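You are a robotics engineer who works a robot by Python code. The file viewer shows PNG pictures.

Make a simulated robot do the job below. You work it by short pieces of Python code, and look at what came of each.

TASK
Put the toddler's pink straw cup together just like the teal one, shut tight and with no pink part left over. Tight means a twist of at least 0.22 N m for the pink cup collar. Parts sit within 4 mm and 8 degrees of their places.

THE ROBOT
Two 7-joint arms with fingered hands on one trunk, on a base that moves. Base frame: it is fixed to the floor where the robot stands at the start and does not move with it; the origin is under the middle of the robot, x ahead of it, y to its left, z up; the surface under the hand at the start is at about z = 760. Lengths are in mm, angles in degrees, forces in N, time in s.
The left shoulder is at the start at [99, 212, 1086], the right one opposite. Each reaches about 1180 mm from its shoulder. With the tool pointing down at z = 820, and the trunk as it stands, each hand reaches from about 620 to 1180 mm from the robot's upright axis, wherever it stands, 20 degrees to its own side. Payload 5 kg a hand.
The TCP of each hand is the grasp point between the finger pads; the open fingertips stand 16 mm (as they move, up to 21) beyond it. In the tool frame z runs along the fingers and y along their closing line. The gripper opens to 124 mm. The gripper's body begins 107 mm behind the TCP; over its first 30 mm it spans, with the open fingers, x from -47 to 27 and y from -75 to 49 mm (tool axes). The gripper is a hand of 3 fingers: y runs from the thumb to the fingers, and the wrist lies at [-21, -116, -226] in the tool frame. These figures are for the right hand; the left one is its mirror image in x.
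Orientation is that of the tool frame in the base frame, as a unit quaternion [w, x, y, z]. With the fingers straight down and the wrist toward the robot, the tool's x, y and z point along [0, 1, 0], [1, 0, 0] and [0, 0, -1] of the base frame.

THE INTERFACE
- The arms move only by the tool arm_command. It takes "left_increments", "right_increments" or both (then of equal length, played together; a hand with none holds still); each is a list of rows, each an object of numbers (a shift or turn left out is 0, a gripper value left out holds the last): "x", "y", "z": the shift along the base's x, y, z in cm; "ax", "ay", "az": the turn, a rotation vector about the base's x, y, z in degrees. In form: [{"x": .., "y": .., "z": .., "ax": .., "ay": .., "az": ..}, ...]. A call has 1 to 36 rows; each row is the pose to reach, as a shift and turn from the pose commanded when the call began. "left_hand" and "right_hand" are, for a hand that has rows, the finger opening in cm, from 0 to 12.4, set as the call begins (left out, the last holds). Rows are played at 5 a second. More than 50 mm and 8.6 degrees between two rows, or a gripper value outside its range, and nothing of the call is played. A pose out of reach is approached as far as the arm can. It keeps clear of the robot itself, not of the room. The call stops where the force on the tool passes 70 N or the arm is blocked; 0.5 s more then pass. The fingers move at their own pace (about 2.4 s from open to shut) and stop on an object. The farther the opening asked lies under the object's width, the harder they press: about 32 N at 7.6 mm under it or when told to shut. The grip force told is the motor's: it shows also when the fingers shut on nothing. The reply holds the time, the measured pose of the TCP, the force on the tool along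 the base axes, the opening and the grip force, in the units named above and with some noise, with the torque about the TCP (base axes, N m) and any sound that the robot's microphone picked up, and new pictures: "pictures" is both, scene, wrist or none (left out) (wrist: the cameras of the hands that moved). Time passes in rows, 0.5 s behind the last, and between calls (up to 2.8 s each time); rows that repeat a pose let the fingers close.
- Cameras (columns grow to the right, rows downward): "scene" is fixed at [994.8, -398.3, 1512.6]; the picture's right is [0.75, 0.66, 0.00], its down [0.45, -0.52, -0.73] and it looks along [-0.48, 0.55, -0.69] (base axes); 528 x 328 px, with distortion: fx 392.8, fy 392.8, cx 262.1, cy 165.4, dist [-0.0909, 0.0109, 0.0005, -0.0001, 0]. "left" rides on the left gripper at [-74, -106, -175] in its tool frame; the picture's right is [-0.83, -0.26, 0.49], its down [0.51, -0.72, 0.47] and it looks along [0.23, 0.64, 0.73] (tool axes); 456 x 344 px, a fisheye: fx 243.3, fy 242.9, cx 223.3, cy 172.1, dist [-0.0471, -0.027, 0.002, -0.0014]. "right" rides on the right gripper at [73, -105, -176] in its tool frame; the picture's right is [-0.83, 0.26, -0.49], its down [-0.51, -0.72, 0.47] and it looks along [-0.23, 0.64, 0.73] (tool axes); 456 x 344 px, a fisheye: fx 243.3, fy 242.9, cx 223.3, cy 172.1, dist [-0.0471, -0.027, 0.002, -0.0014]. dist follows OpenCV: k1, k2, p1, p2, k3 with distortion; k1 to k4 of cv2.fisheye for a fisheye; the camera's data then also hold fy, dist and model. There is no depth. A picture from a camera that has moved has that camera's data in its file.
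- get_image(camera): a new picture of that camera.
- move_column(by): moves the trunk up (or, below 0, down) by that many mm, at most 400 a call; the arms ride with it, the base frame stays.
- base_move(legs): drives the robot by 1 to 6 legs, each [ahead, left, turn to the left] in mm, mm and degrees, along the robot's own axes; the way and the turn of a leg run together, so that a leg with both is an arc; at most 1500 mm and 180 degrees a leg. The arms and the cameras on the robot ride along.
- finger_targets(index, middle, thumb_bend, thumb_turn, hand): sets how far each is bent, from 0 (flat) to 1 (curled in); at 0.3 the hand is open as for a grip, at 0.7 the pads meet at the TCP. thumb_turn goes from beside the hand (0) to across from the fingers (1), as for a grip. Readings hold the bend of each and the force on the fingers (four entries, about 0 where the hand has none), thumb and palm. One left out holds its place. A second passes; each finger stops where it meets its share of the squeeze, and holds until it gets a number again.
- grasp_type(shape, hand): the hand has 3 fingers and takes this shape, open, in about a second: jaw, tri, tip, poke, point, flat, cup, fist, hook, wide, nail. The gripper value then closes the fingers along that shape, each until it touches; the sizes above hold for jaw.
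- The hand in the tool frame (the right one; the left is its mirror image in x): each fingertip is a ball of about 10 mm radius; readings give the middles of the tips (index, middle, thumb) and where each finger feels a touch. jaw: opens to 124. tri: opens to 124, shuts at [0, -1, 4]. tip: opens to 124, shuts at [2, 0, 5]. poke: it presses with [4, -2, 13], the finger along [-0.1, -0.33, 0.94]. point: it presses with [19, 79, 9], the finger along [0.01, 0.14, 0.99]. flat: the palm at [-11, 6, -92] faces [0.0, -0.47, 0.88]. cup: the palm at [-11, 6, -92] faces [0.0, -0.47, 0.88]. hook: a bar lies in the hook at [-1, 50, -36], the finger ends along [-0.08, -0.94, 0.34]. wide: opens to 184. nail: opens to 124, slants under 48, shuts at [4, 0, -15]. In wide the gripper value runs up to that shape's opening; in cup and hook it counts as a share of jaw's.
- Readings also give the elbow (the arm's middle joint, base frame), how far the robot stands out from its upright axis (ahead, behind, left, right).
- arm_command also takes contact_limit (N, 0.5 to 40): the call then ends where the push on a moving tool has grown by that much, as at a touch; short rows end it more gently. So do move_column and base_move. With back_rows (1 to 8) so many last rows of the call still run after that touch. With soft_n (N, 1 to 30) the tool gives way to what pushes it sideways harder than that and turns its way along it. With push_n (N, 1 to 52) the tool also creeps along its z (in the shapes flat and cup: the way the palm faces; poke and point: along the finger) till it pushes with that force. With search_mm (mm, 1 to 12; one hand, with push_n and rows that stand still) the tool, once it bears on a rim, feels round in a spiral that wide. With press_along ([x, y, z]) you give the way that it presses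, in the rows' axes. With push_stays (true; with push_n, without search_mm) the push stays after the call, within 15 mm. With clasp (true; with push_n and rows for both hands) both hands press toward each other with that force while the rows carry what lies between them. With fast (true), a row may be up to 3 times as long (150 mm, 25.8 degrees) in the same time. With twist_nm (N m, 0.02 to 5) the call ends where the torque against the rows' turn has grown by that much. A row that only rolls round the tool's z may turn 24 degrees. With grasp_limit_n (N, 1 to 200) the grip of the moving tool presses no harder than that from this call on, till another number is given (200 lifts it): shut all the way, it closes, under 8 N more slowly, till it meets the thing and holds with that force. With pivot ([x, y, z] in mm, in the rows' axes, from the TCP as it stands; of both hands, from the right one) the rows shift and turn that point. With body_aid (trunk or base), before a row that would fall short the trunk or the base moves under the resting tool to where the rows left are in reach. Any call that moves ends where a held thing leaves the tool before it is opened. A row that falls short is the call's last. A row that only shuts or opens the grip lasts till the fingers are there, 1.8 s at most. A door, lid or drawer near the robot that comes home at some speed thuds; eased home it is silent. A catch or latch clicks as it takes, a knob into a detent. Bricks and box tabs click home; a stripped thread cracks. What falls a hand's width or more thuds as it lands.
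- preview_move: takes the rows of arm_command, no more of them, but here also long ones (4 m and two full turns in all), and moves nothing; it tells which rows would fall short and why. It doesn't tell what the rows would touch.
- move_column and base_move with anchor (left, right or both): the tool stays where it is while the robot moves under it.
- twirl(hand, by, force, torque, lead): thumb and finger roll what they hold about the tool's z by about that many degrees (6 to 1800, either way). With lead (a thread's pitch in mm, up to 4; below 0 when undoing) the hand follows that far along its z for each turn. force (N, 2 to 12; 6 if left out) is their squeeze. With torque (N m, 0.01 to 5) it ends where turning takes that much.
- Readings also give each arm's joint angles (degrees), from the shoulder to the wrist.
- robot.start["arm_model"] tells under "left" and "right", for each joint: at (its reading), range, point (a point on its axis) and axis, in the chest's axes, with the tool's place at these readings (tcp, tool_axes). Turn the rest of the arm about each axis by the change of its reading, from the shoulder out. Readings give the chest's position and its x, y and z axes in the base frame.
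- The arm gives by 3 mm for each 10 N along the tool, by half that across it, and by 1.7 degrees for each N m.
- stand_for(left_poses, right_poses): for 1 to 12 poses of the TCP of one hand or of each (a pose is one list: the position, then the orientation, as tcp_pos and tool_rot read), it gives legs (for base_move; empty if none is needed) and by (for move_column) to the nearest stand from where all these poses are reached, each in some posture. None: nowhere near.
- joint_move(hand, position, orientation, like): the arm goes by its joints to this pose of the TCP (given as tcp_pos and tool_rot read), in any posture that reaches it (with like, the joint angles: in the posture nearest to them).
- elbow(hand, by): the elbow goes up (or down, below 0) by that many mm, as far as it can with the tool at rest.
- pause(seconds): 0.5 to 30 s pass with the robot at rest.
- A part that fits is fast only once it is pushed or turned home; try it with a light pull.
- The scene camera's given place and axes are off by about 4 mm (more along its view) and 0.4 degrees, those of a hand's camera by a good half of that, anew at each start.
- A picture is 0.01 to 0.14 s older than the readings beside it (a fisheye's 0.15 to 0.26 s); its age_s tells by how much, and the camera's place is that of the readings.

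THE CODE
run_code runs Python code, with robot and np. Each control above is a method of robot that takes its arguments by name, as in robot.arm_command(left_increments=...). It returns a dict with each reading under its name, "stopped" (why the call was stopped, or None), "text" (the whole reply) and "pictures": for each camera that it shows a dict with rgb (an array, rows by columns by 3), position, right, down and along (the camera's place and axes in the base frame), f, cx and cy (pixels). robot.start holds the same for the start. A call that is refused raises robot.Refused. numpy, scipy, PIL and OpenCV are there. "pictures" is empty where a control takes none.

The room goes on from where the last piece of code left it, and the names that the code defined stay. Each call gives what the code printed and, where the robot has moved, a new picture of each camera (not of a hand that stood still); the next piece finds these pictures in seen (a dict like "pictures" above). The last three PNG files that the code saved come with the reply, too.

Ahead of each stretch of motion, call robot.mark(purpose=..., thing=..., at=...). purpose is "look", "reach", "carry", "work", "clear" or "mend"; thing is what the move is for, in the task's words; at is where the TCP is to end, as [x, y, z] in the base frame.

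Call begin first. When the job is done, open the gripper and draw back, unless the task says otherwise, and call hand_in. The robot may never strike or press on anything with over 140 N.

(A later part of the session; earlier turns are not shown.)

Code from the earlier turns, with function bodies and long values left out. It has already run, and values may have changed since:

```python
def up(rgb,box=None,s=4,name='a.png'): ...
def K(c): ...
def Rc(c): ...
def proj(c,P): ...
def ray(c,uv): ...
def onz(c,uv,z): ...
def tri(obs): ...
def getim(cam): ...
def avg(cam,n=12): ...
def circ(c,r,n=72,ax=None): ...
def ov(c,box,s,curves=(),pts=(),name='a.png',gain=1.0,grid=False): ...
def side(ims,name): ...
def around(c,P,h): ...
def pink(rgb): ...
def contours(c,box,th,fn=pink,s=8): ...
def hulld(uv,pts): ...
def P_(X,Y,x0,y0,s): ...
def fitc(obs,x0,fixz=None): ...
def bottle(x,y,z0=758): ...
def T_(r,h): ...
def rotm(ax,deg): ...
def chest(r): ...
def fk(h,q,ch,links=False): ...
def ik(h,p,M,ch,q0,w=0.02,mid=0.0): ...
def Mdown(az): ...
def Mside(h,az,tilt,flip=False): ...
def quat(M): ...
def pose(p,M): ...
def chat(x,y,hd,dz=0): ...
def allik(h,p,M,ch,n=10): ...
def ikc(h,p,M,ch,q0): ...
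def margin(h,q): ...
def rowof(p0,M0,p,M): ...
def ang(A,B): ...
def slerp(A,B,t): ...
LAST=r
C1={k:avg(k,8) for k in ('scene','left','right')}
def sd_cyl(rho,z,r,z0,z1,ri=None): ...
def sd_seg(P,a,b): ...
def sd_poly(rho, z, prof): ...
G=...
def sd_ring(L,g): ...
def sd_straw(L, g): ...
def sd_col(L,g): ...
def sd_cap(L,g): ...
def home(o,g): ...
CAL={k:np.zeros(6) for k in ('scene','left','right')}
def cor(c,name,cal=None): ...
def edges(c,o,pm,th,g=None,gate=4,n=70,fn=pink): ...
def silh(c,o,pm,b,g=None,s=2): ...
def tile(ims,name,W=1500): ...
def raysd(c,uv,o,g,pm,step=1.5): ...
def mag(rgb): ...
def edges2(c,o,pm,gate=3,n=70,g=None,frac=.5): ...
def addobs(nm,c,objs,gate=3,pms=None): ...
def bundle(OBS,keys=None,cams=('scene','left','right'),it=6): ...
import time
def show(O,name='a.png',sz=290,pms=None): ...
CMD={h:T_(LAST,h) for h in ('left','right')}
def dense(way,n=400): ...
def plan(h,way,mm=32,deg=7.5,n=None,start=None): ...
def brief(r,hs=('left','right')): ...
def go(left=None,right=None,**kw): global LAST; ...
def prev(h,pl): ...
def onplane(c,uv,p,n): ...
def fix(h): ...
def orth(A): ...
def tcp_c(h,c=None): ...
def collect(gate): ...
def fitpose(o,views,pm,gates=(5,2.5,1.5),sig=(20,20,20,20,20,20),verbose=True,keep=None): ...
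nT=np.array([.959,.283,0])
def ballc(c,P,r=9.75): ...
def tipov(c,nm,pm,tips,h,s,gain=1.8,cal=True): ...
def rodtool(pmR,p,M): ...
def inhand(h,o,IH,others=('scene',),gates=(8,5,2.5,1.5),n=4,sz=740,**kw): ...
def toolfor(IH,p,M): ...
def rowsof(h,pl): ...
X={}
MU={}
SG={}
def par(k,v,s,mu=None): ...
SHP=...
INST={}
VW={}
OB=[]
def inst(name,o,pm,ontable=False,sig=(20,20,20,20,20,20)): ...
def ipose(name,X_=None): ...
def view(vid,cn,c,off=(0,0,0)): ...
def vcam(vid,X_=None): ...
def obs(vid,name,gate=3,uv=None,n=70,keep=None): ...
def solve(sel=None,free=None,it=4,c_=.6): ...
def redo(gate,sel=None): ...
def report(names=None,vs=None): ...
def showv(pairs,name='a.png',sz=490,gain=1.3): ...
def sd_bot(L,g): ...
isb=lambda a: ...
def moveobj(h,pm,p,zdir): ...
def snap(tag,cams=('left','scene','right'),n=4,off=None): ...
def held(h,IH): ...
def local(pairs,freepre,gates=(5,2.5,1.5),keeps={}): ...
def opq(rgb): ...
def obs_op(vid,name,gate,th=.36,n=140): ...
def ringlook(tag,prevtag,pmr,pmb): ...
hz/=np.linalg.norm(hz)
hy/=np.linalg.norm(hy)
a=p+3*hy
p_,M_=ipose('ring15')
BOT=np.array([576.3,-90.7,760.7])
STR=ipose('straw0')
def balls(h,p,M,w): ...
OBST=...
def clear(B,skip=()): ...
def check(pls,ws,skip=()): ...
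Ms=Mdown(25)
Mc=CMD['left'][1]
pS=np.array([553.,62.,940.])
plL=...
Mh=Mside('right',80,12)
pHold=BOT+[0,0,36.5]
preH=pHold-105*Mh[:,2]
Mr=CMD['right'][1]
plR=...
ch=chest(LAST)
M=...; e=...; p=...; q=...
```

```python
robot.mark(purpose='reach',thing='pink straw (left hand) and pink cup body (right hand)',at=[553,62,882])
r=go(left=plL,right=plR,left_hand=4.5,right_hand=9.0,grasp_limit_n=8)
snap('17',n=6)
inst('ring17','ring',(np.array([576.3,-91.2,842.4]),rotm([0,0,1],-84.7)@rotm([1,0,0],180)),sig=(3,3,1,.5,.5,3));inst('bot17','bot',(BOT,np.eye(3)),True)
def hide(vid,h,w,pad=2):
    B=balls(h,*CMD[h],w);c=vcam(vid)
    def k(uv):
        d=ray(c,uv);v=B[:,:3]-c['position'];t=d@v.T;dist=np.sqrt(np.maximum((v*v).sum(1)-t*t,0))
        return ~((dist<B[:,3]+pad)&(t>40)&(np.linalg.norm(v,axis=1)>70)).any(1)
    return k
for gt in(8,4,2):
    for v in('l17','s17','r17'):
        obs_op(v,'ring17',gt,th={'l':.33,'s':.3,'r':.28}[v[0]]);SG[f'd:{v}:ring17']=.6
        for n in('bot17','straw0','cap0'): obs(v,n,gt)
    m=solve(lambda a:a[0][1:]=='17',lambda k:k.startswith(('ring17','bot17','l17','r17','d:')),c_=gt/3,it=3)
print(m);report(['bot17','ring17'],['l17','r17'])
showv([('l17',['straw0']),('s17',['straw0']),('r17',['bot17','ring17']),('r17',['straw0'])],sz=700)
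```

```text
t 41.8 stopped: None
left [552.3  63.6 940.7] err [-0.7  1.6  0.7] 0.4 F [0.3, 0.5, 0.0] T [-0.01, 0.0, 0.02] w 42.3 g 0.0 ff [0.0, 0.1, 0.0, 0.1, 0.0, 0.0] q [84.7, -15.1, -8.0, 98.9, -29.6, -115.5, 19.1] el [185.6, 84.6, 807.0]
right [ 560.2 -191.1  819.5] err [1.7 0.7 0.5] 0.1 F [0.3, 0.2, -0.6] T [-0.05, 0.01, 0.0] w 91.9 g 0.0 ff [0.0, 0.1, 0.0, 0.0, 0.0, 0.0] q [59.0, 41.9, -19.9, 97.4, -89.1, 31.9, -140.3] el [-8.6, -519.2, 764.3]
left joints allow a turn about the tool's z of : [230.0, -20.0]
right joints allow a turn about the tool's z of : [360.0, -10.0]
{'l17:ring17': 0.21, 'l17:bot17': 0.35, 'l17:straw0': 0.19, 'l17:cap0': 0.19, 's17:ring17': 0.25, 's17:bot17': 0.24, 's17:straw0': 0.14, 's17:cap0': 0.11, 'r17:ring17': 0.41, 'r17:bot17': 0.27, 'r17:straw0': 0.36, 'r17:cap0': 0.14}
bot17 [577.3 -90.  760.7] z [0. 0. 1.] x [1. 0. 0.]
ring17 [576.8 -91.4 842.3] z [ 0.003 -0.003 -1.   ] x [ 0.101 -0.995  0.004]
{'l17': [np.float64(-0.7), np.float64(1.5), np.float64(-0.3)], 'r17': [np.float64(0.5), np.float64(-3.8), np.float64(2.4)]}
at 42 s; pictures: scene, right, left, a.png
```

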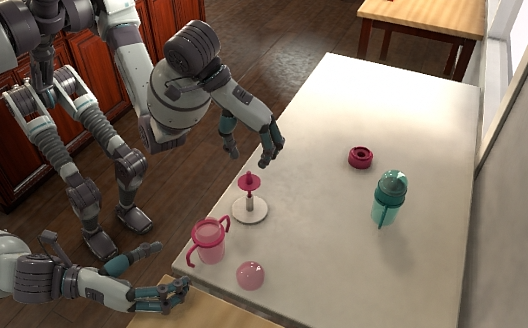

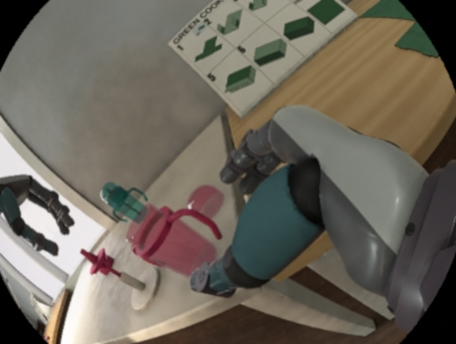

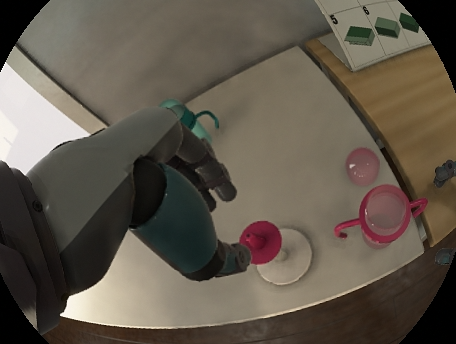

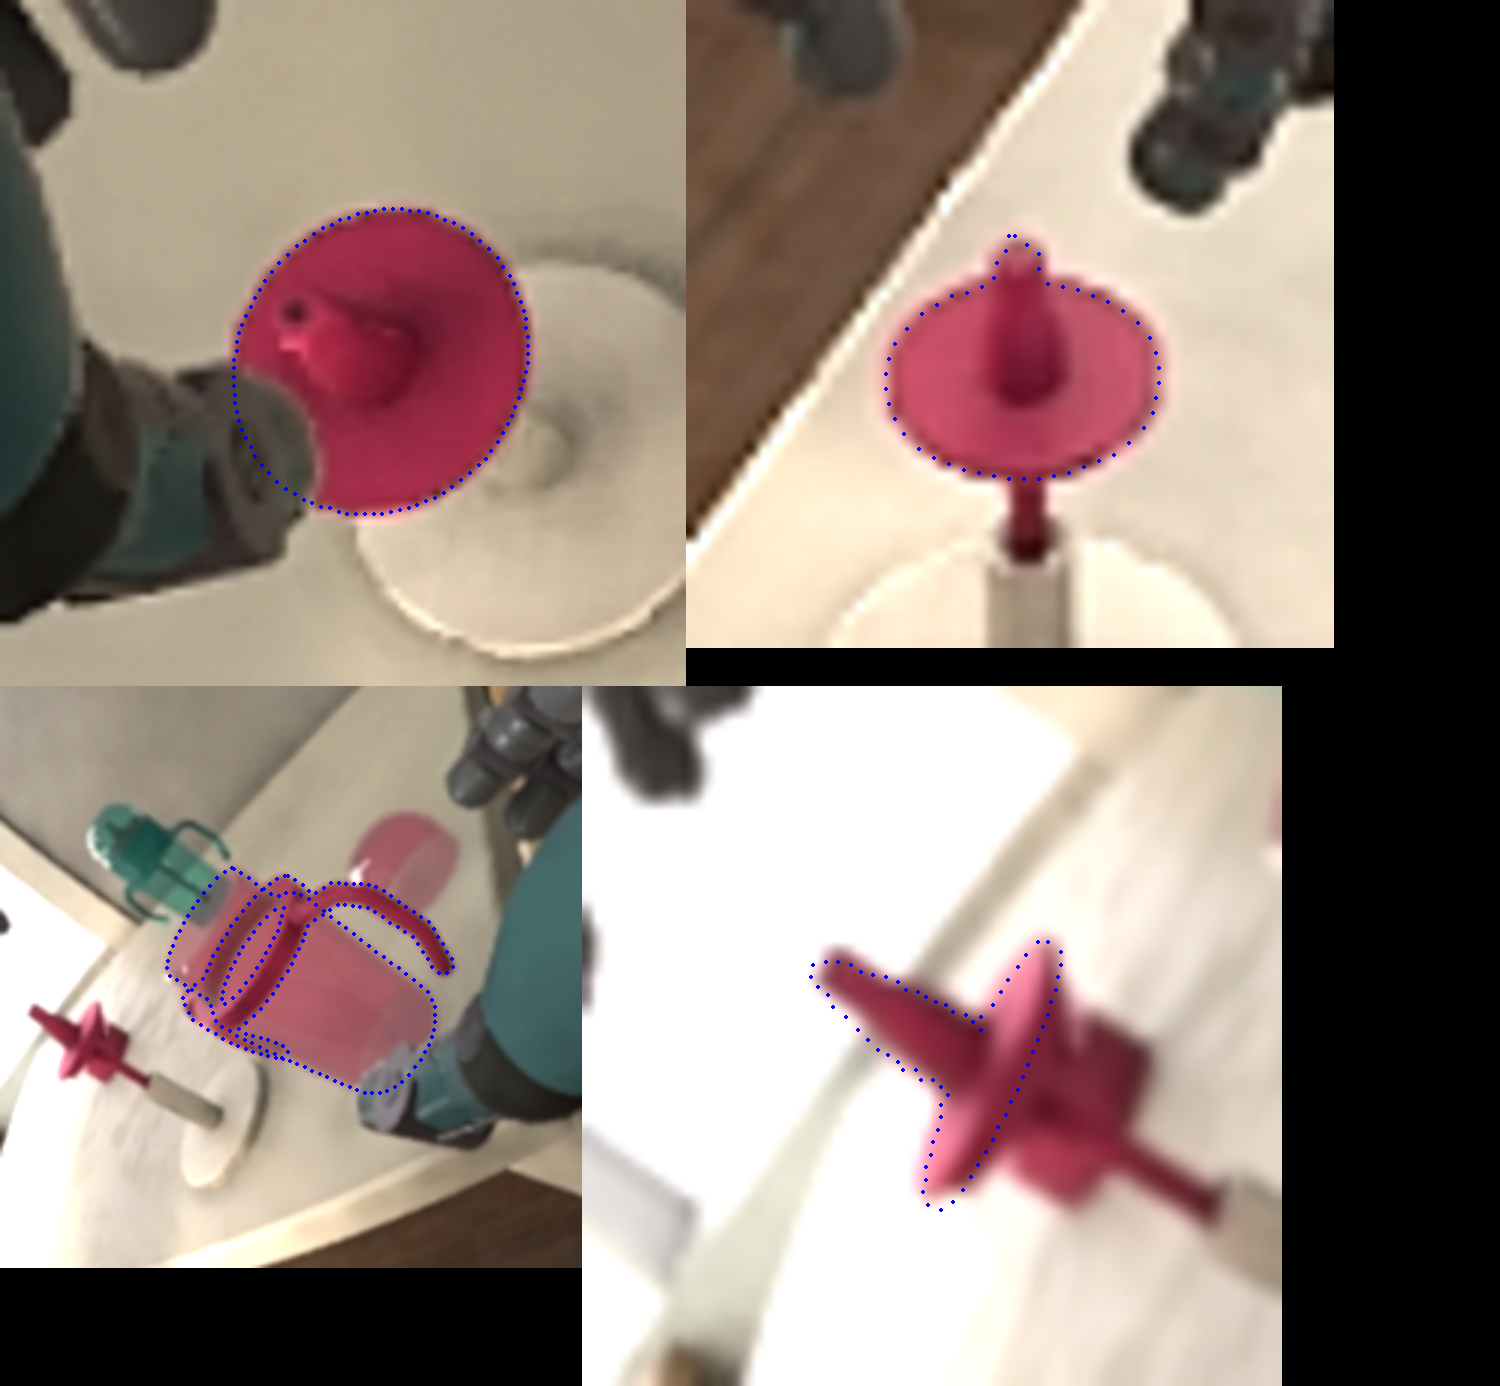

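```python
OB[:]=[a for a in OB if a[:2]!=('r17','straw0')]
keepv={'s1','l0','l1','r0','r1','l2','l3','l8','s8','r8','l17','s17','r17'}
t=time.time();print(solve(lambda a:a[0] in keepv,it=3));print(time.time()-t)
report(['bot0','bot17','ring17','straw0','col0','cap0'],[v for v in VW if v in keepv]);print({k:round(float(G[k]),1) for o in SHP for k in SHP[o]},G['tz'],{k:v.round(2).tolist() for k,v in CAL.items()})
c=VW['r17'][1];c2_=VW['l17'][1]
tile([tipov(c,'right',tcp_c('right',c),LAST['right_fingertips'],85,4),tipov(c2_,'left',tcp_c('left',c2_),LAST['left_fingertips'],55,6)],'a.png')
Ms=Mdown(25)
path=[((553,62,880),Ms),((553,62,985),Ms),((565,-20,1000),Ms),((577,-91,995),Ms),((577,-91,884),Ms)]
prev('left',[(np.array(p,float),M) for p,M in path])
for yaw in(0,-20): prev('left',[(np.array(p,float),Mdown(yaw)) for p,M in path])
```

```text
{'l8:bot0': 0.69, 's1:ring0': 0.13, 's1:straw0': 0.13, 's1:col0': 0.15, 's1:cap0': 0.1, 'l0:ring0': 0.13, 'l0:straw0': 0.12, 'l0:col0': 0.22, 'l0:cap0': 0.13, 'l1:ring0': 0.19, 'l1:straw0': 0.1, 'l1:col0': 0.12, 'l1:cap0': 0.14, 'r0:cap0': 0.11, 'r1:ring0': 0.14, 'r1:straw0': 0.12, 'r1:col0': 0.12, 'l2:ring0': 0.16, 'l2:straw0': 0.16, 'l2:col0': 0.28, 'l3:ring0': 0.18, 'l3:straw0': 0.17, 'l3:col0': 0.24, 'r8:straw0': 0.15, 'r8:col0': 0.17, 's1:bot0': 0.13, 'l0:bot0': 0.07, 'l1:bot0': 0.13, 'r0:bot0': 0.17, 'r1:bot0': 0.23, 'l2:bot0': 0.29, 'l3:bot0': 0.14, 'l8:ring8': 0.21, 's8:ring8': 0.28, 'r8:ring8': 0.27, 's8:bot0': 0.12, 'l17:ring17': 0.2, 'l17:bot17': 0.22, 'l17:straw0': 0.14, 'l17:cap0': 0.18, 's17:ring17': 0.24, 's17:bot17': 0.17, 's17:straw0': 0.1, 's17:cap0': 0.11, 'r17:ring17': 0.37, 'r17:bot17': 0.21, 'r17:cap0': 0.1}
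12.35640549659729
bot0 [572.4 -90.6 760.8] z [0. 0. 1.] x [1. 0. 0.]
bot17 [577.4 -90.  760.8] z [0. 0. 1.] x [1. 0. 0.]
ring17 [577.1 -91.3 842.8] z [ 0.002 -0.002 -1.   ] x [ 0.102 -0.995  0.003]
straw0 [553.7  61.2 859.7] z [-0.026  0.026  0.999] x [1.    0.    0.026]
col0 [663.3 397.7 760.8] z [0. 0. 1.] x [1. 0. 0.]
cap0 [682.4 -76.6 760.8] z [0. 0. 1.] x [1. 0. 0.]
{'l0': [np.float64(1.2), np.float64(0.3), np.float64(-0.3)], 'l1': [np.float64(0.8), np.float64(-0.4), np.float64(0.8)], 'r0': [np.float64(1.3), np.float64(0.3), np.float64(-1.8)], 'r1': [np.float64(0.1), np.float64(0.2), np.float64(0.2)], 'l2': [np.float64(1.6), np.float64(-0.2), np.float64(0.8)], 'l3': [np.float64(-1.0), np.float64(2.1), np.float64(-0.3)], 'l8': [np.float64(0.9), np.float64(2.5), np.float64(0.6)], 'r8': [np.float64(0.3), np.float64(-0.4), np.float64(0.0)], 'l17': [np.float64(-0.3), np.float64(1.6), np.float64(-0.4)], 'r17': [np.float64(0.6), np.float64(-3.5), np.float64(2.5)]}
{'ring_ro': 35.0, 'ring_ri': 27.4, 'ring_t': 8.2, 'h1r': 55.8, 'h1z': 4.4, 'h2r': 64.4, 'h2z': 13.2, 'h3r': 65.2, 'h3z': 36.4, 'h4r': 56.6, 'h4z': 55.7, 'rod': 3.8, 'disc_r': 26.6, 'sp_h': 35.5, 'sp_r': 11.4, 'col_r': 32.3, 'col_h': 26.5, 'col_r2': 26.4, 'col_h2': 32.0, 'bot_r0': 25.8, 'bot_r': 32.3, 'bot_hs': 77.3, 'bot_rn': 25.8, 'bot_h': 102.5, 'bot_r1': 27.3, 'cap_r': 29.6, 'cap_h': 36.9, 'cap_h0': 15.7} 760.7689301254737 {'scene': [2.83, -3.0, 9.23, 0.12, 0.01, 0.14], 'left': [-2.59, 0.52, 0.77, -0.07, 0.21, 0.11], 'right': [1.56, 1.48, 1.8, -0.02, -0.06, -0.19]}
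every row is in reach
every row is in reach
every row is in reach
at 42 s; pictures: scene, a.png
```

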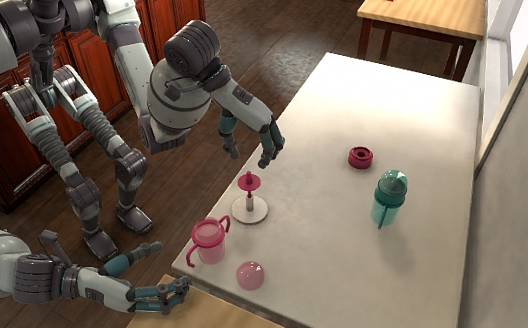

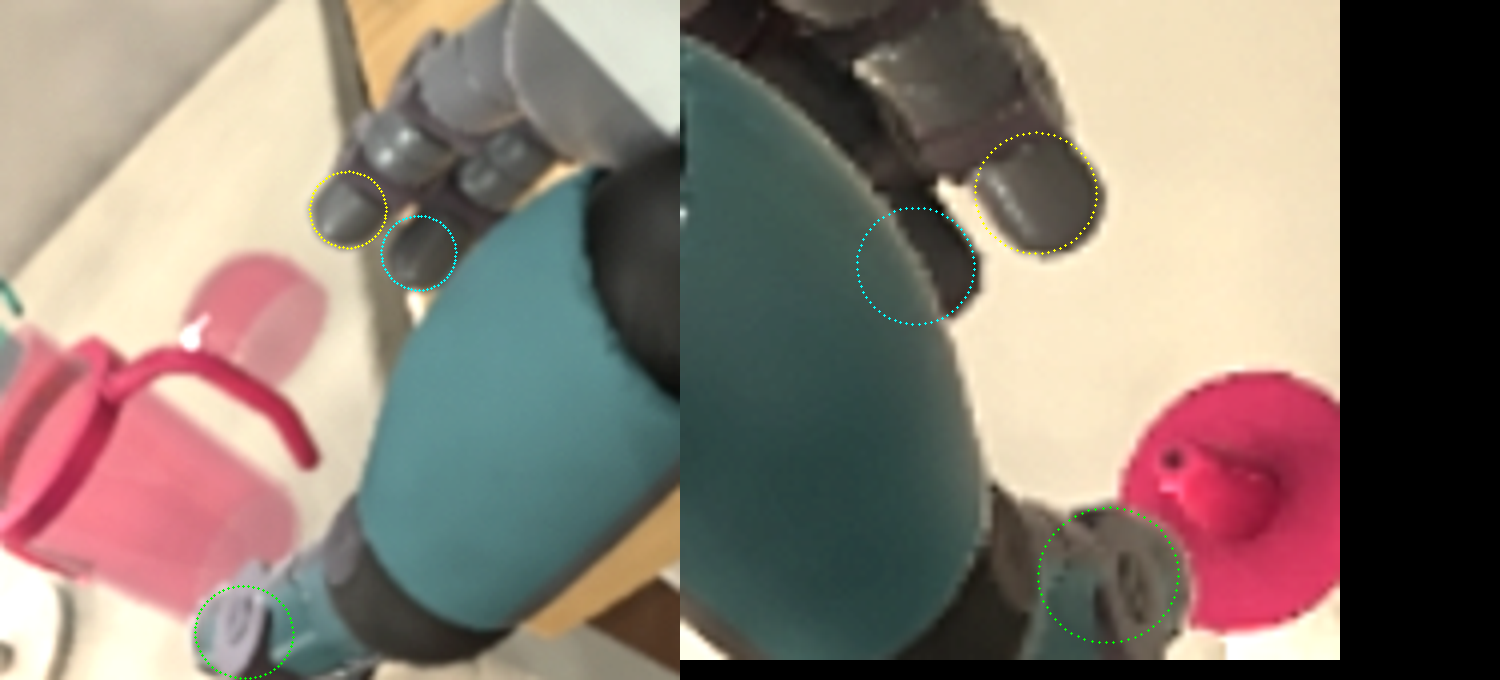

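```python
def truetcp(vid):
    cn,c=VW[vid];p,M=tcp_c(cn,c);return p+[X[f'{vid}~{i}'] for i in range(3)],M
for h,v in(('left','l17'),('right','r17')):
    p,M=truetcp(v);print(h,p.round(1),CMD[h][0].round(1),round(ang(M,CMD[h][1]),2));CMD[h]=(p,CMD[h][1])
BOT=np.array([577.3,-90.4,760.8]);STR=ipose('straw0')
sp=STR[0]+STR[1][:,2]*16.5
pS=sp-Ms@np.array([2.5,0.5,4.2]);pHold=BOT+[0,0,36.5]-Mh@np.array([0,0,1.0]);print(pS,pHold)
plR=plan('right',[(pHold,Mh)],mm=15);plL=plan('left',[(pS+[0,0,25],Ms),(pS,Ms)],n=len(plR))
r=go(left=plL,right=plR)
snap('18',n=4,off={'left':[X[f'l17~{i}'] for i in range(3)],'right':[X[f'r17~{i}'] for i in range(3)]})
for gt in(7,4,2):
    for v in('l18','r18'):
        obs_op(v,'ring17',gt,th={'l':.33,'s':.3,'r':.28}[v[0]]);SG[f'd:{v}:ring17']=.6
        for n in('bot17','cap0')+(('straw0',) if v[0]=='l' else ()): obs(v,n,gt)
    m=solve(lambda a:a[0][1:]=='18',lambda k:k.startswith(('l18','r18','d:')),c_=gt/3,it=3)
print(m)
p,M=truetcp('l18');print('left',p.round(1),'spout in tool',((sp-p)@M).round(1))
p,M=truetcp('r18');print('right',p.round(1),'bottle in tool',((BOT+[0,0,36.5]-p)@M).round(1))
showv([('l18',['straw0']),('s18',['straw0']),('r18',['bot17','ring17']),('s18',['bot17','ring17'])],sz=700)
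```

```text
left [553.8  62.6 940.5] [553.  62. 940.] 0.4
right [ 560.8 -194.5  820.7] [ 558.5 -191.8  819. ] 0.18
[553.82245033  59.12201785 880.38087248] [577.13014645 -91.36328734 797.50791169]
t 44.2 stopped: None
left [552.8  59.9 881.2] err [-1.   0.8  0.8] 0.3 F [1.4, -0.1, -0.9] T [-0.01, 0.02, -0.02] w 42.3 g 0.1 ff [0.1, 0.1, 0.0, 0.0, 0.0, 0.1] q [81.3, -4.7, -18.1, 99.7, -16.5, -115.1, 32.1] el [173.3, 163.0, 775.1]
right [575.3 -88.1 798.1] err [-1.8  3.3  0.6] 0.1 F [0.1, -0.3, -0.5] T [0.02, -0.03, 0.0] w 91.9 g 0.0 ff [0.0, 0.0, 0.1, 0.0, 0.0, 0.0] q [62.4, 34.4, -26.9, 97.1, -105.2, 28.5, -129.1] el [25.0, -467.8, 734.0]
left joints allow a turn about the tool's z of : [230.0, -30.0]
right joints allow a turn about the tool's z of : [360.0, 0.0]
{'l18:ring17': 0.24, 'l18:bot17': 0.22, 'l18:cap0': 0.28, 'l18:straw0': 0.25, 'r18:ring17': 0.43, 'r18:bot17': 0.38, 'r18:cap0': 0.68}
left [554.7  59.8 882.7] spout in tool [ 2.2 -0.6  6.5]
right [575.8 -90.2 798.4] bottle in tool [-1.   1.5  0.2]
at 44 s; pictures: scene, right, left, a.png
```

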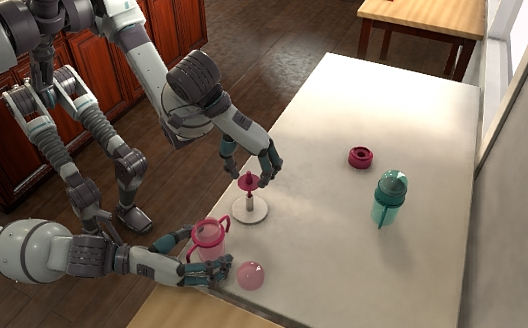

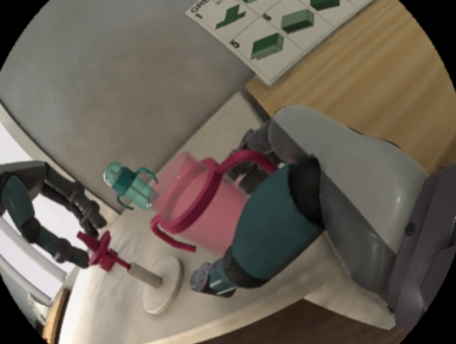

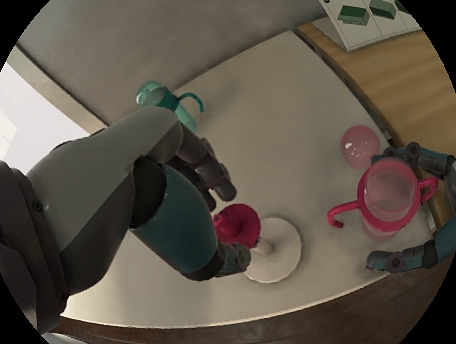

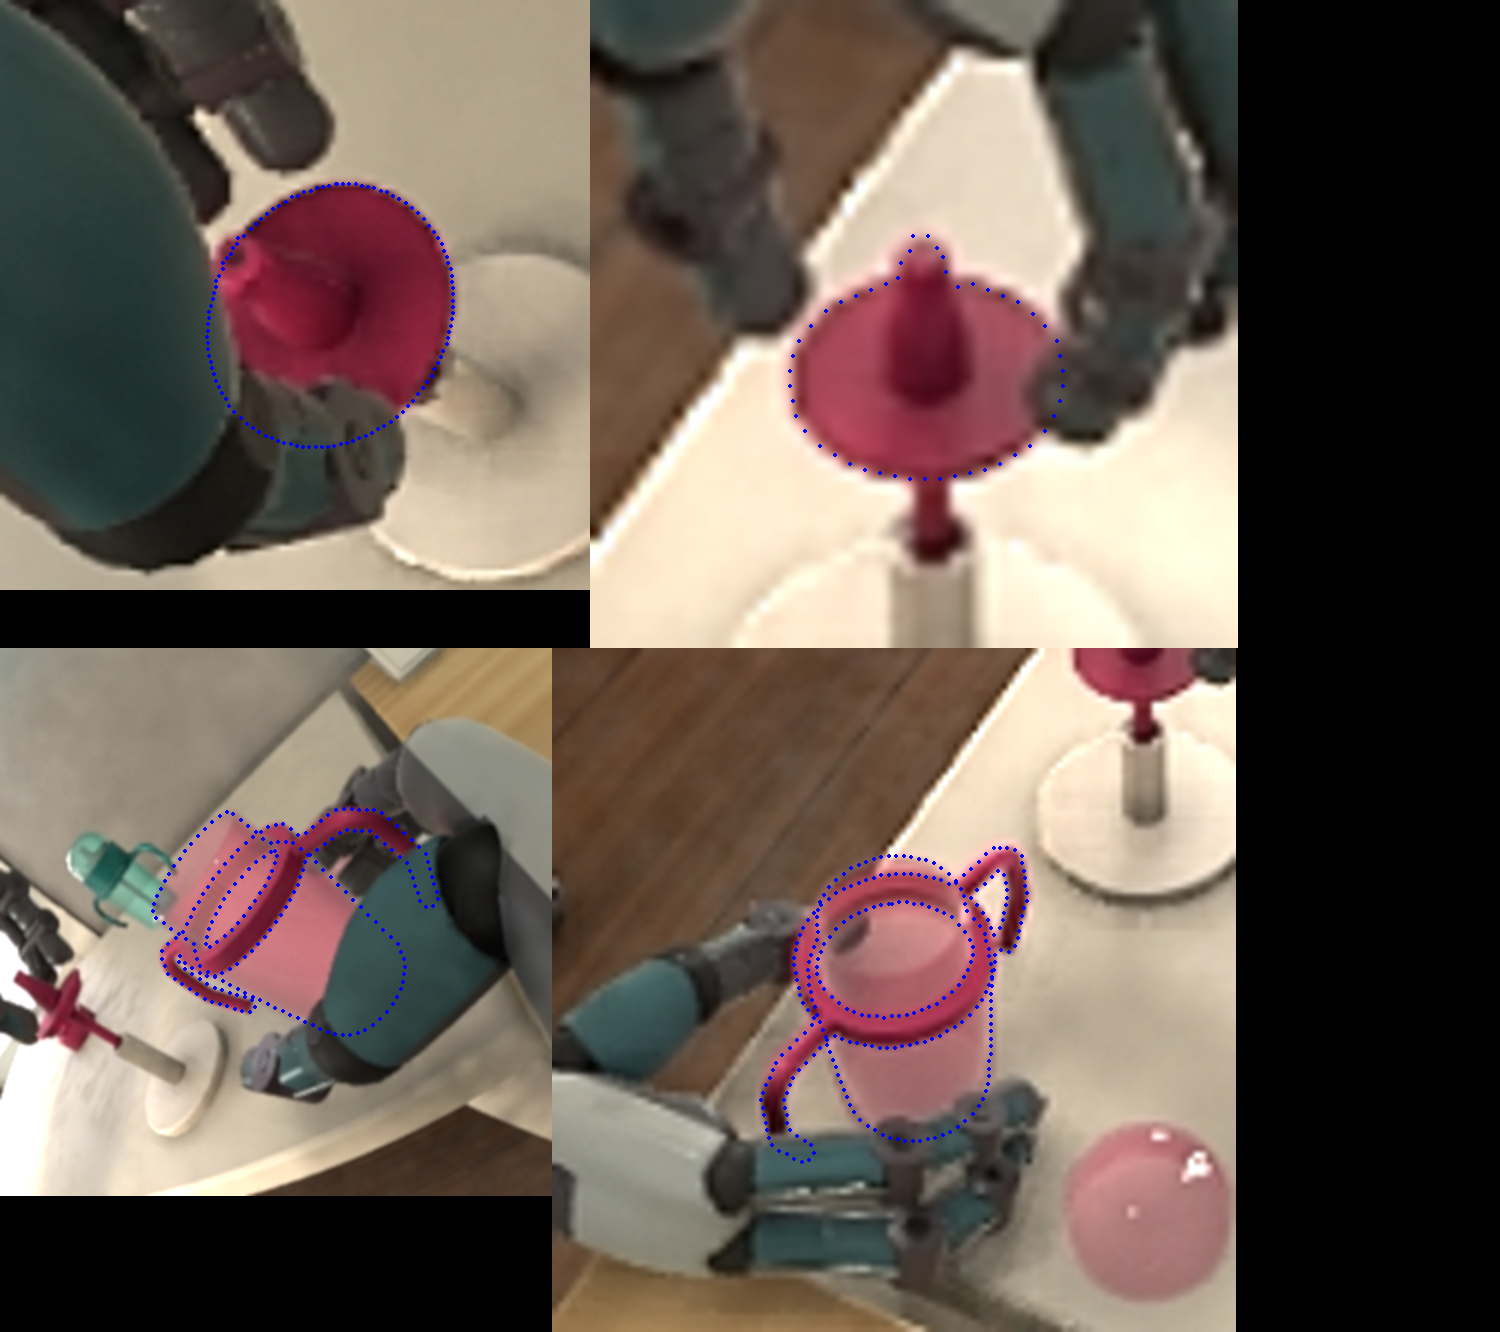

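```python
pl_,Ml=CMD['left'];pr_,Mr=CMD['right']
r=go(left=[(pl_+[0,0,-2.5],Ml)]*8,right=[(pr_+1.5*Mr[:,1],Mr)]*8,left_hand=0.0,right_hand=0.0,grasp_limit_n=7.5)
print(r['left_fingertips'],r['right_fingertips'])
def look(tag,prevtag,insts,gates=(7,4,2),cams='lsr',refs=(('l','cap0'),),skip=()):
    snap(tag,cams=[{'l':'left','s':'scene','r':'right'}[k] for k in cams],n=4,off={k:[X.get(f'{k[0]}{prevtag}~{i}',0) for i in range(3)] for k in('left','right')})
    for n,(o,pm,sig) in insts.items(): inst(n+tag,o,pm,sig=sig)
    refit(tag,list(insts),gates,cams,refs,skip)
def refit(tag,names,gates=(7,4,2),cams='lsr',refs=(('l','cap0'),),skip=()):
    for gt in gates:
        for v in cams:
            for n in names:
                if (v,n) in skip: continue
                if INST[n+tag][0] in('ring','straw','col'): obs_op(v+tag,n+tag,gt,th={'l':.33,'s':.3,'r':.28}[v],n=120);SG[f'd:{v}{tag}:{n}{tag}']=.6;X.setdefault(f'd:{v}{tag}:{n}{tag}',0.);MU.setdefault(f'd:{v}{tag}:{n}{tag}',0.)
                else: obs(v+tag,n+tag,min(gt,4))
        for v,n in refs:
            if v in cams: obs(v+tag,n,gt)
        m=solve(lambda a:a[0][1:]==tag,lambda k:k.startswith(tuple(n+tag+'.' for n in names)+('l'+tag+'~','r'+tag+'~','d:')),c_=gt/3,it=3)
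    print(m)
    for n in names: p,M=ipose(n+tag);print(n+tag,p.round(1),'z',M[:,2].round(3))
    for v in cams:
        if v!='s': print(v,'true tcp',truetcp(v+tag)[0].round(1),'off',[round(float(X[f'{v}{tag}~{i}']),1) for i in range(3)])
look('19','18',dict(bot=('bot',(BOT,np.eye(3)),(5,5,1,3,3,0)),ring=('ring',ipose('ring17'),(5,5,2,3,3,5)),straw=('straw',STR,(5,5,3,5,5,0))),skip=(('r','straw'),))
showv([('l19',['straw19']),('s19',['straw19']),('r19',['bot19','ring19']),('s19',['bot19','ring19'])],sz=700)
```

```text
t 46.3 stopped: None
left [551.2  59.6 877.9] err [-2.6  0.5  0. ] 0.3 F [-0.2, -1.2, 0.9] T [-0.02, 0.0, 0.02] w 13.4 g 4.3 ff [5.2, 0.3, 0.0, 0.1, 7.4, 0.1] q [81.0, -4.7, -18.1, 99.9, -16.5, -115.0, 32.1] el [178.0, 163.2, 772.2]
right [576.3 -89.5 795.4] err [-2.3  2.1 -2.1] 0.1 F [-1.7, -0.1, -0.3] T [0.0, 0.01, 0.01] w 54.8 g 7.6 ff [3.2, 2.6, 0.0, 0.1, 6.2, 0.1] q [62.4, 34.5, -26.9, 96.9, -104.9, 28.4, -129.5] el [25.3, -469.5, 739.8]
left_mean force : [0.44, 0.05, 2.05]
left_touch : [[-2.1, 23.3, 15.8], None, [-1.4, -15.5, 8.4]]
right_mean force : [-0.23, -0.07, -0.07]
right_touch : [[8.2, 27.5, 1.8], [-14.9, 27.2, 4.2], [-0.6, -33.3, 2.5]]
left joints allow a turn about the tool's z of : [240.0, -30.0]
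right joints allow a turn about the tool's z of : [360.0, 0.0]
[[-8.3, 21.6, 5.2], [15.1, 8.2, 3.9], [0.3, -20.4, 3.7]] [[8.1, 35.7, 5.3], [-15.4, 35.1, 5.1], [0.7, -41.5, 4.4]]
{'l19:bot19': 0.27, 'l19:ring19': 0.23, 'l19:straw19': 0.19, 's19:bot19': 0.28, 's19:ring19': 0.35, 's19:straw19': 0.14, 'r19:bot19': 0.25, 'r19:ring19': 0.52, 'l19:cap0': 0.21}
bot19 [574.8 -89.8 759.9] z [0.004 0.005 1.   ]
ring19 [574.4 -90.8 842.9] z [-0.001  0.002 -1.   ]
straw19 [551.7  59.  859.3] z [-0.019 -0.046  0.999]
l true tcp [554.8  59.9 879.2] off [2.7, -0.5, 0.4]
r true tcp [577.5 -90.4 797.4] off [1.7, -1.1, 0.5]
at 46 s; pictures: scene, right, left, a.png
```

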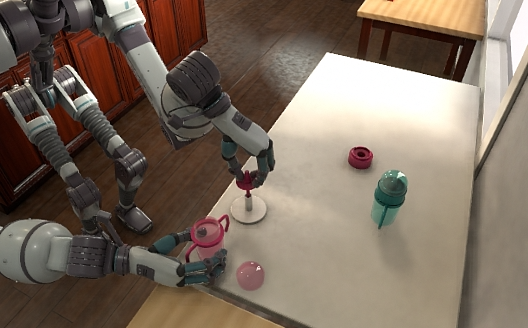

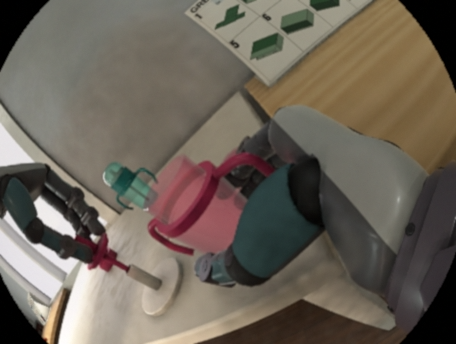

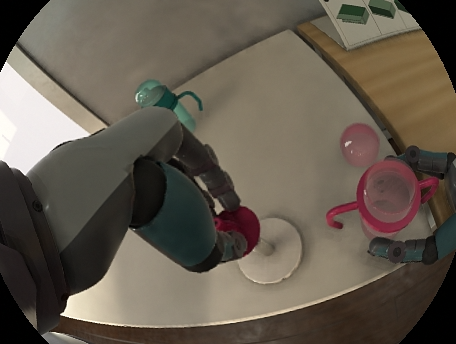

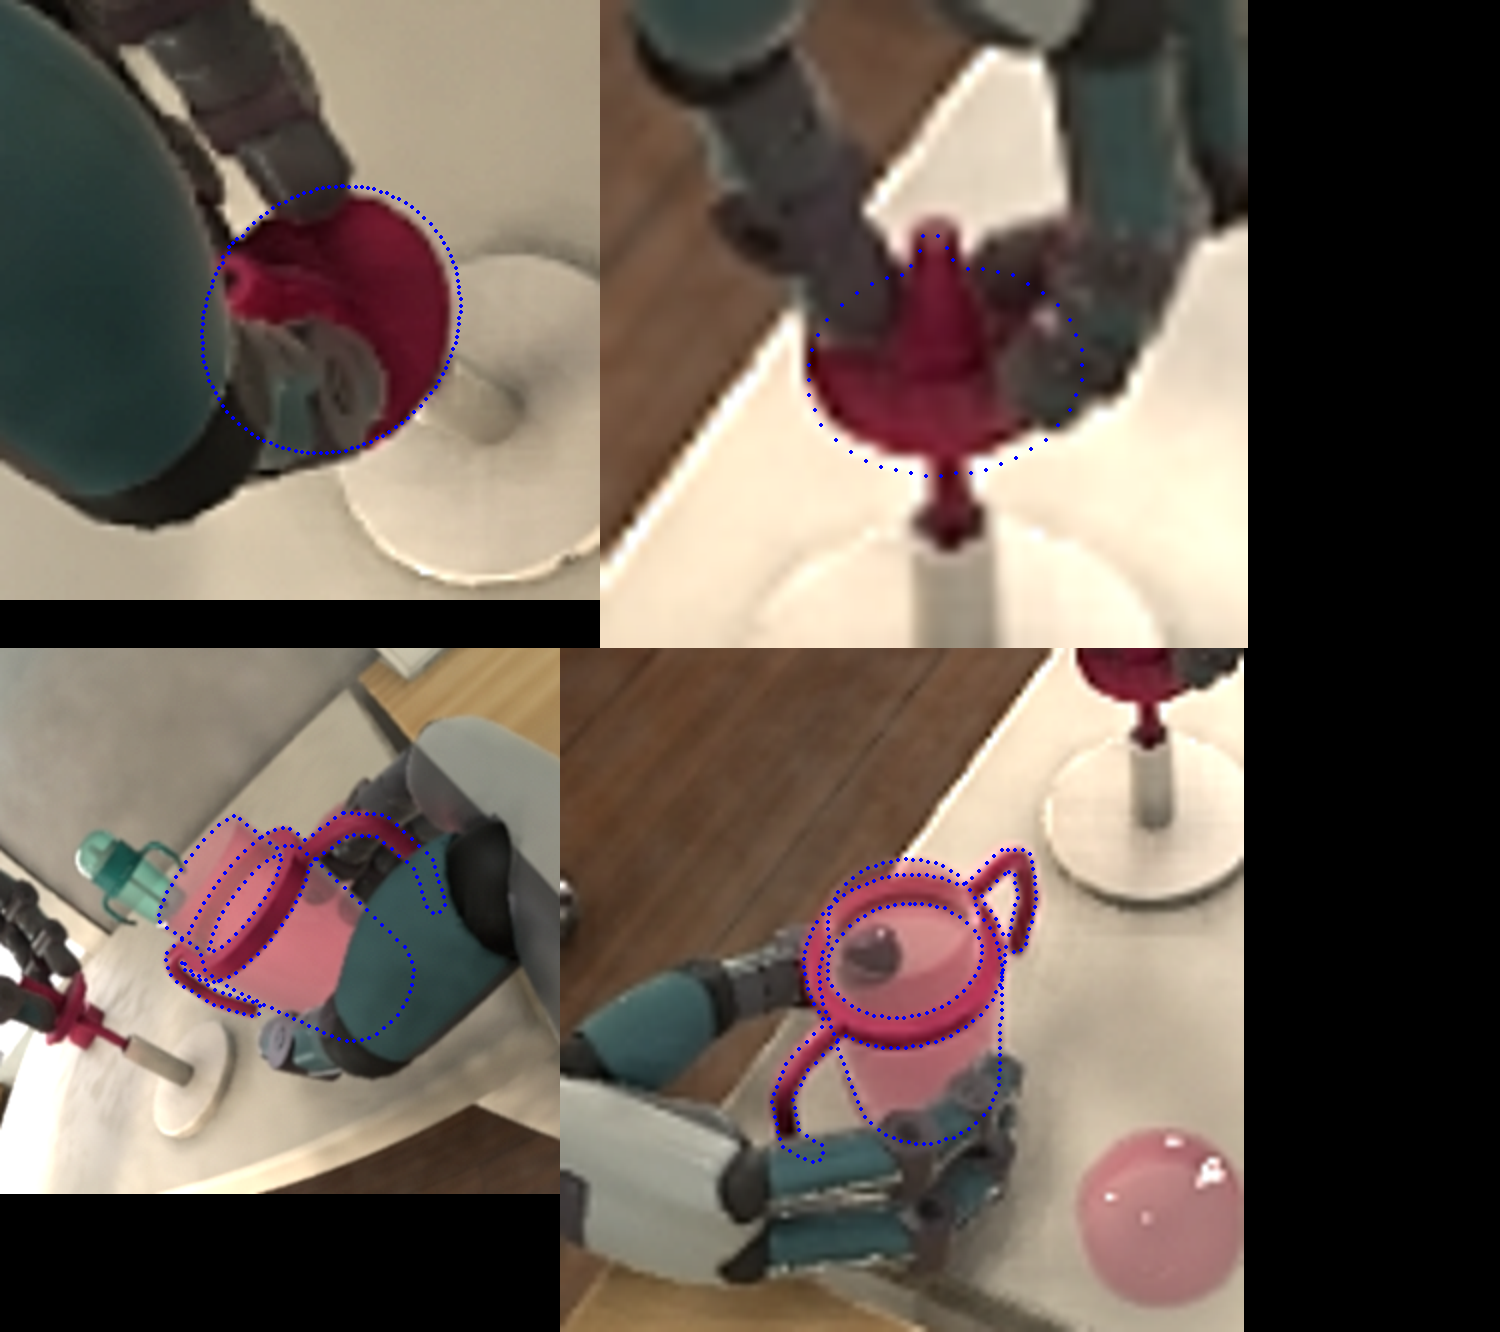

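```python
pl_,Ml=CMD['left']
r=go(left=[(pl_+[0,0,3.2],Ml)]*4)
print(r['left_fingertips'])
look('20','19',dict(straw=('straw',ipose('straw19'),(5,5,3,5,5,0))),refs=(('l','cap0'),('l','bot19'),('r','bot19')),skip=(('r','straw'),))
showv([('l20',['straw20']),('s20',['straw20']),('r20',['straw20'])],sz=700)
```

```text
t 47.2 stopped: None
left [552.1  60.8 880.7] err [-1.7  1.7 -0.4] 0.3 F [0.9, 0.4, -0.7] T [0.02, 0.04, 0.0] w 16.1 g 3.8 ff [2.3, 0.0, 0.0, 0.0, 3.0, 0.1] q [81.1, -4.8, -18.1, 99.9, -16.5, -115.1, 32.0] el [177.0, 162.8, 772.0]
left_mean force : [-0.06, -0.31, 0.04]
left_touch : [[-2.2, 23.3, 15.4], None, [0.2, -15.4, 8.2]]
right_mean force : [0.47, 0.24, -0.1]
right_touch : [[8.3, 27.0, 2.2], [-15.2, 27.2, 3.9], [-0.2, -32.6, 3.3]]
left joints allow a turn about the tool's z of : [240.0, -30.0]
[[-8.3, 21.6, 5.2], [16.2, 8.6, 3.3], [0.3, -20.4, 3.7]]
{'l20:straw20': 0.17, 's20:straw20': 0.15, 'l20:cap0': 0.22, 'l20:bot19': 0.75, 'r20:bot19': 0.45}
straw20 [552.5  57.  860.6] z [ 0.002 -0.075  0.997]
l true tcp [554.6  59.4 878.2] off [2.9, 0.7, -1.4]
r true tcp [576.6 -90.2 797.4] off [0.6, -0.9, 0.6]
at 47 s; pictures: scene, a.png
```

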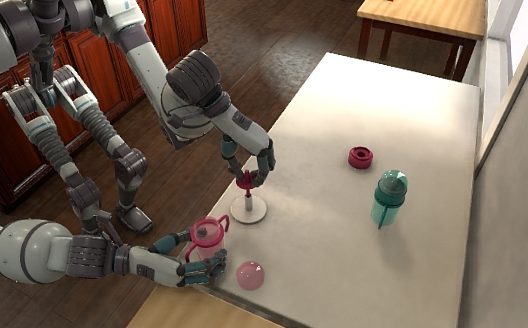

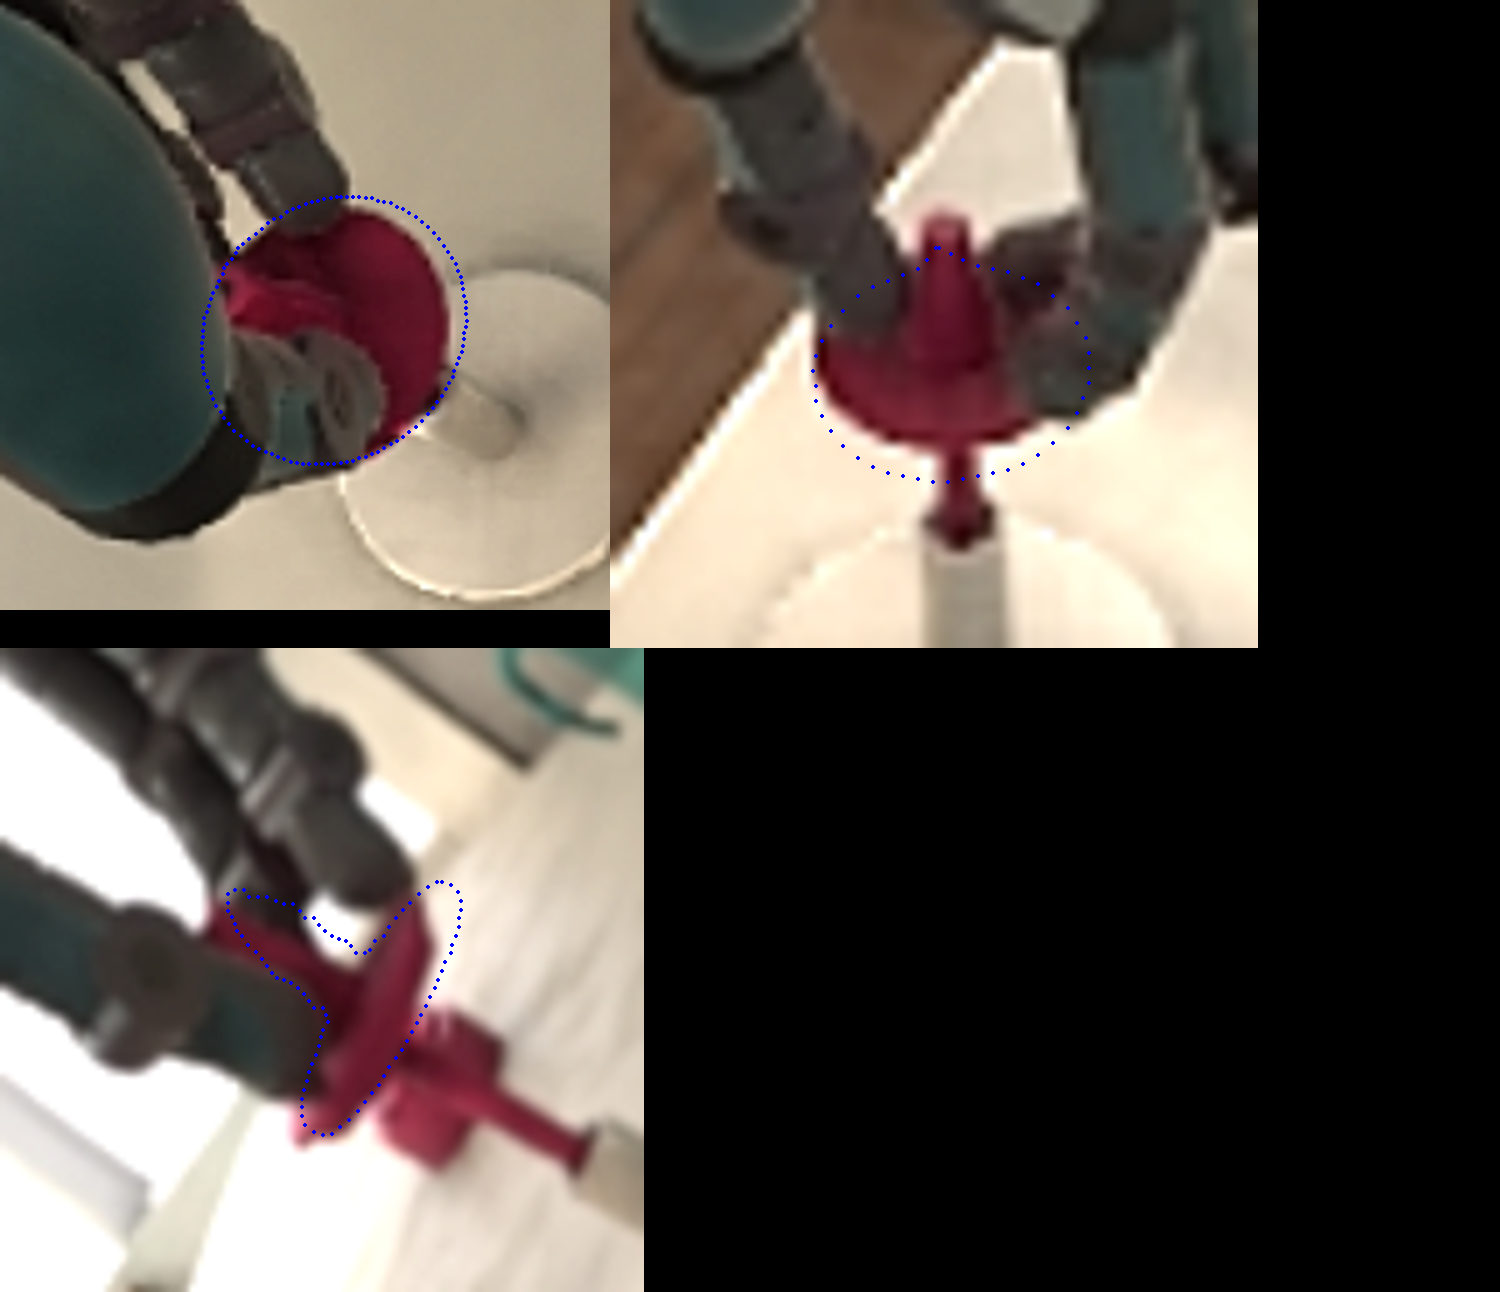

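```python
robot.mark(purpose='mend',thing='pink straw: grip the spout anew',at=CMD['left'][0].round().tolist())
r=go(left=[CMD['left']]*2,left_hand=3.0)
print(r['left_fingertips'])
def obs_op(vid,name,gate,th=.36,n=140):
    u,b=edges(vcam(vid),INST[name][0],ipose(name),th,None,gate,n,opq)
    if len(u)<=6: print('few edges',vid,name)
    obs(vid,name,uv=u)
look('21','20',dict(straw=('straw',STR,(5,5,3,5,5,0))),refs=(('l','cap0'),('l','bot19'),('r','bot19')),skip=(('r','straw'),))
p,M=truetcp('l21');s_=ipose('straw21');print('disc in tool',((s_[0]-p)@M).round(1),'spout',((s_[0]+16*s_[1][:,2]-p)@M).round(1))
showv([('l21',['straw21']),('s21',['straw21']),('r21',['straw21'])],sz=700)
```

```text
t 48.6 stopped: None
left [552.   60.7 880.8] err [-1.8  1.6 -0.3] 0.3 F [0.2, 0.2, -0.5] T [0.0, 0.0, 0.01] w 29.9 g 0.0 ff [0.0, 0.1, 0.1, 0.0, 0.0, 0.0] q [81.1, -4.8, -18.1, 99.9, -16.5, -115.1, 32.0] el [177.0, 162.8, 772.0]
left_mean force : [-0.28, -0.25, -0.06]
right_mean force : [0.13, 0.04, 0.44]
right_touch : [[8.2, 27.0, 1.2], [-15.2, 27.3, 3.9], [0.0, -32.7, 2.6]]
left joints allow a turn about the tool's z of : [240.0, -30.0]
[[-8.3, 24.8, 5.4], [16.0, 23.6, 5.4], [0.2, -26.3, 2.2]]
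{'l21:straw21': 0.15, 's21:straw21': 0.21, 'l21:cap0': 0.24, 'l21:bot19': 0.44, 'r21:bot19': 0.38}
straw21 [553.5  59.6 861. ] z [-0.013 -0.044  0.999]
l true tcp [553.9  60.2 880.5] off [2.2, 1.5, 0.7]
r true tcp [576.8 -89.7 797.4] off [0.8, -0.4, 0.5]
disc in tool [-0.4 -0.6 19.5] spout [-0.9 -1.1  3.5]
at 49 s; pictures: scene, left, a.png
```

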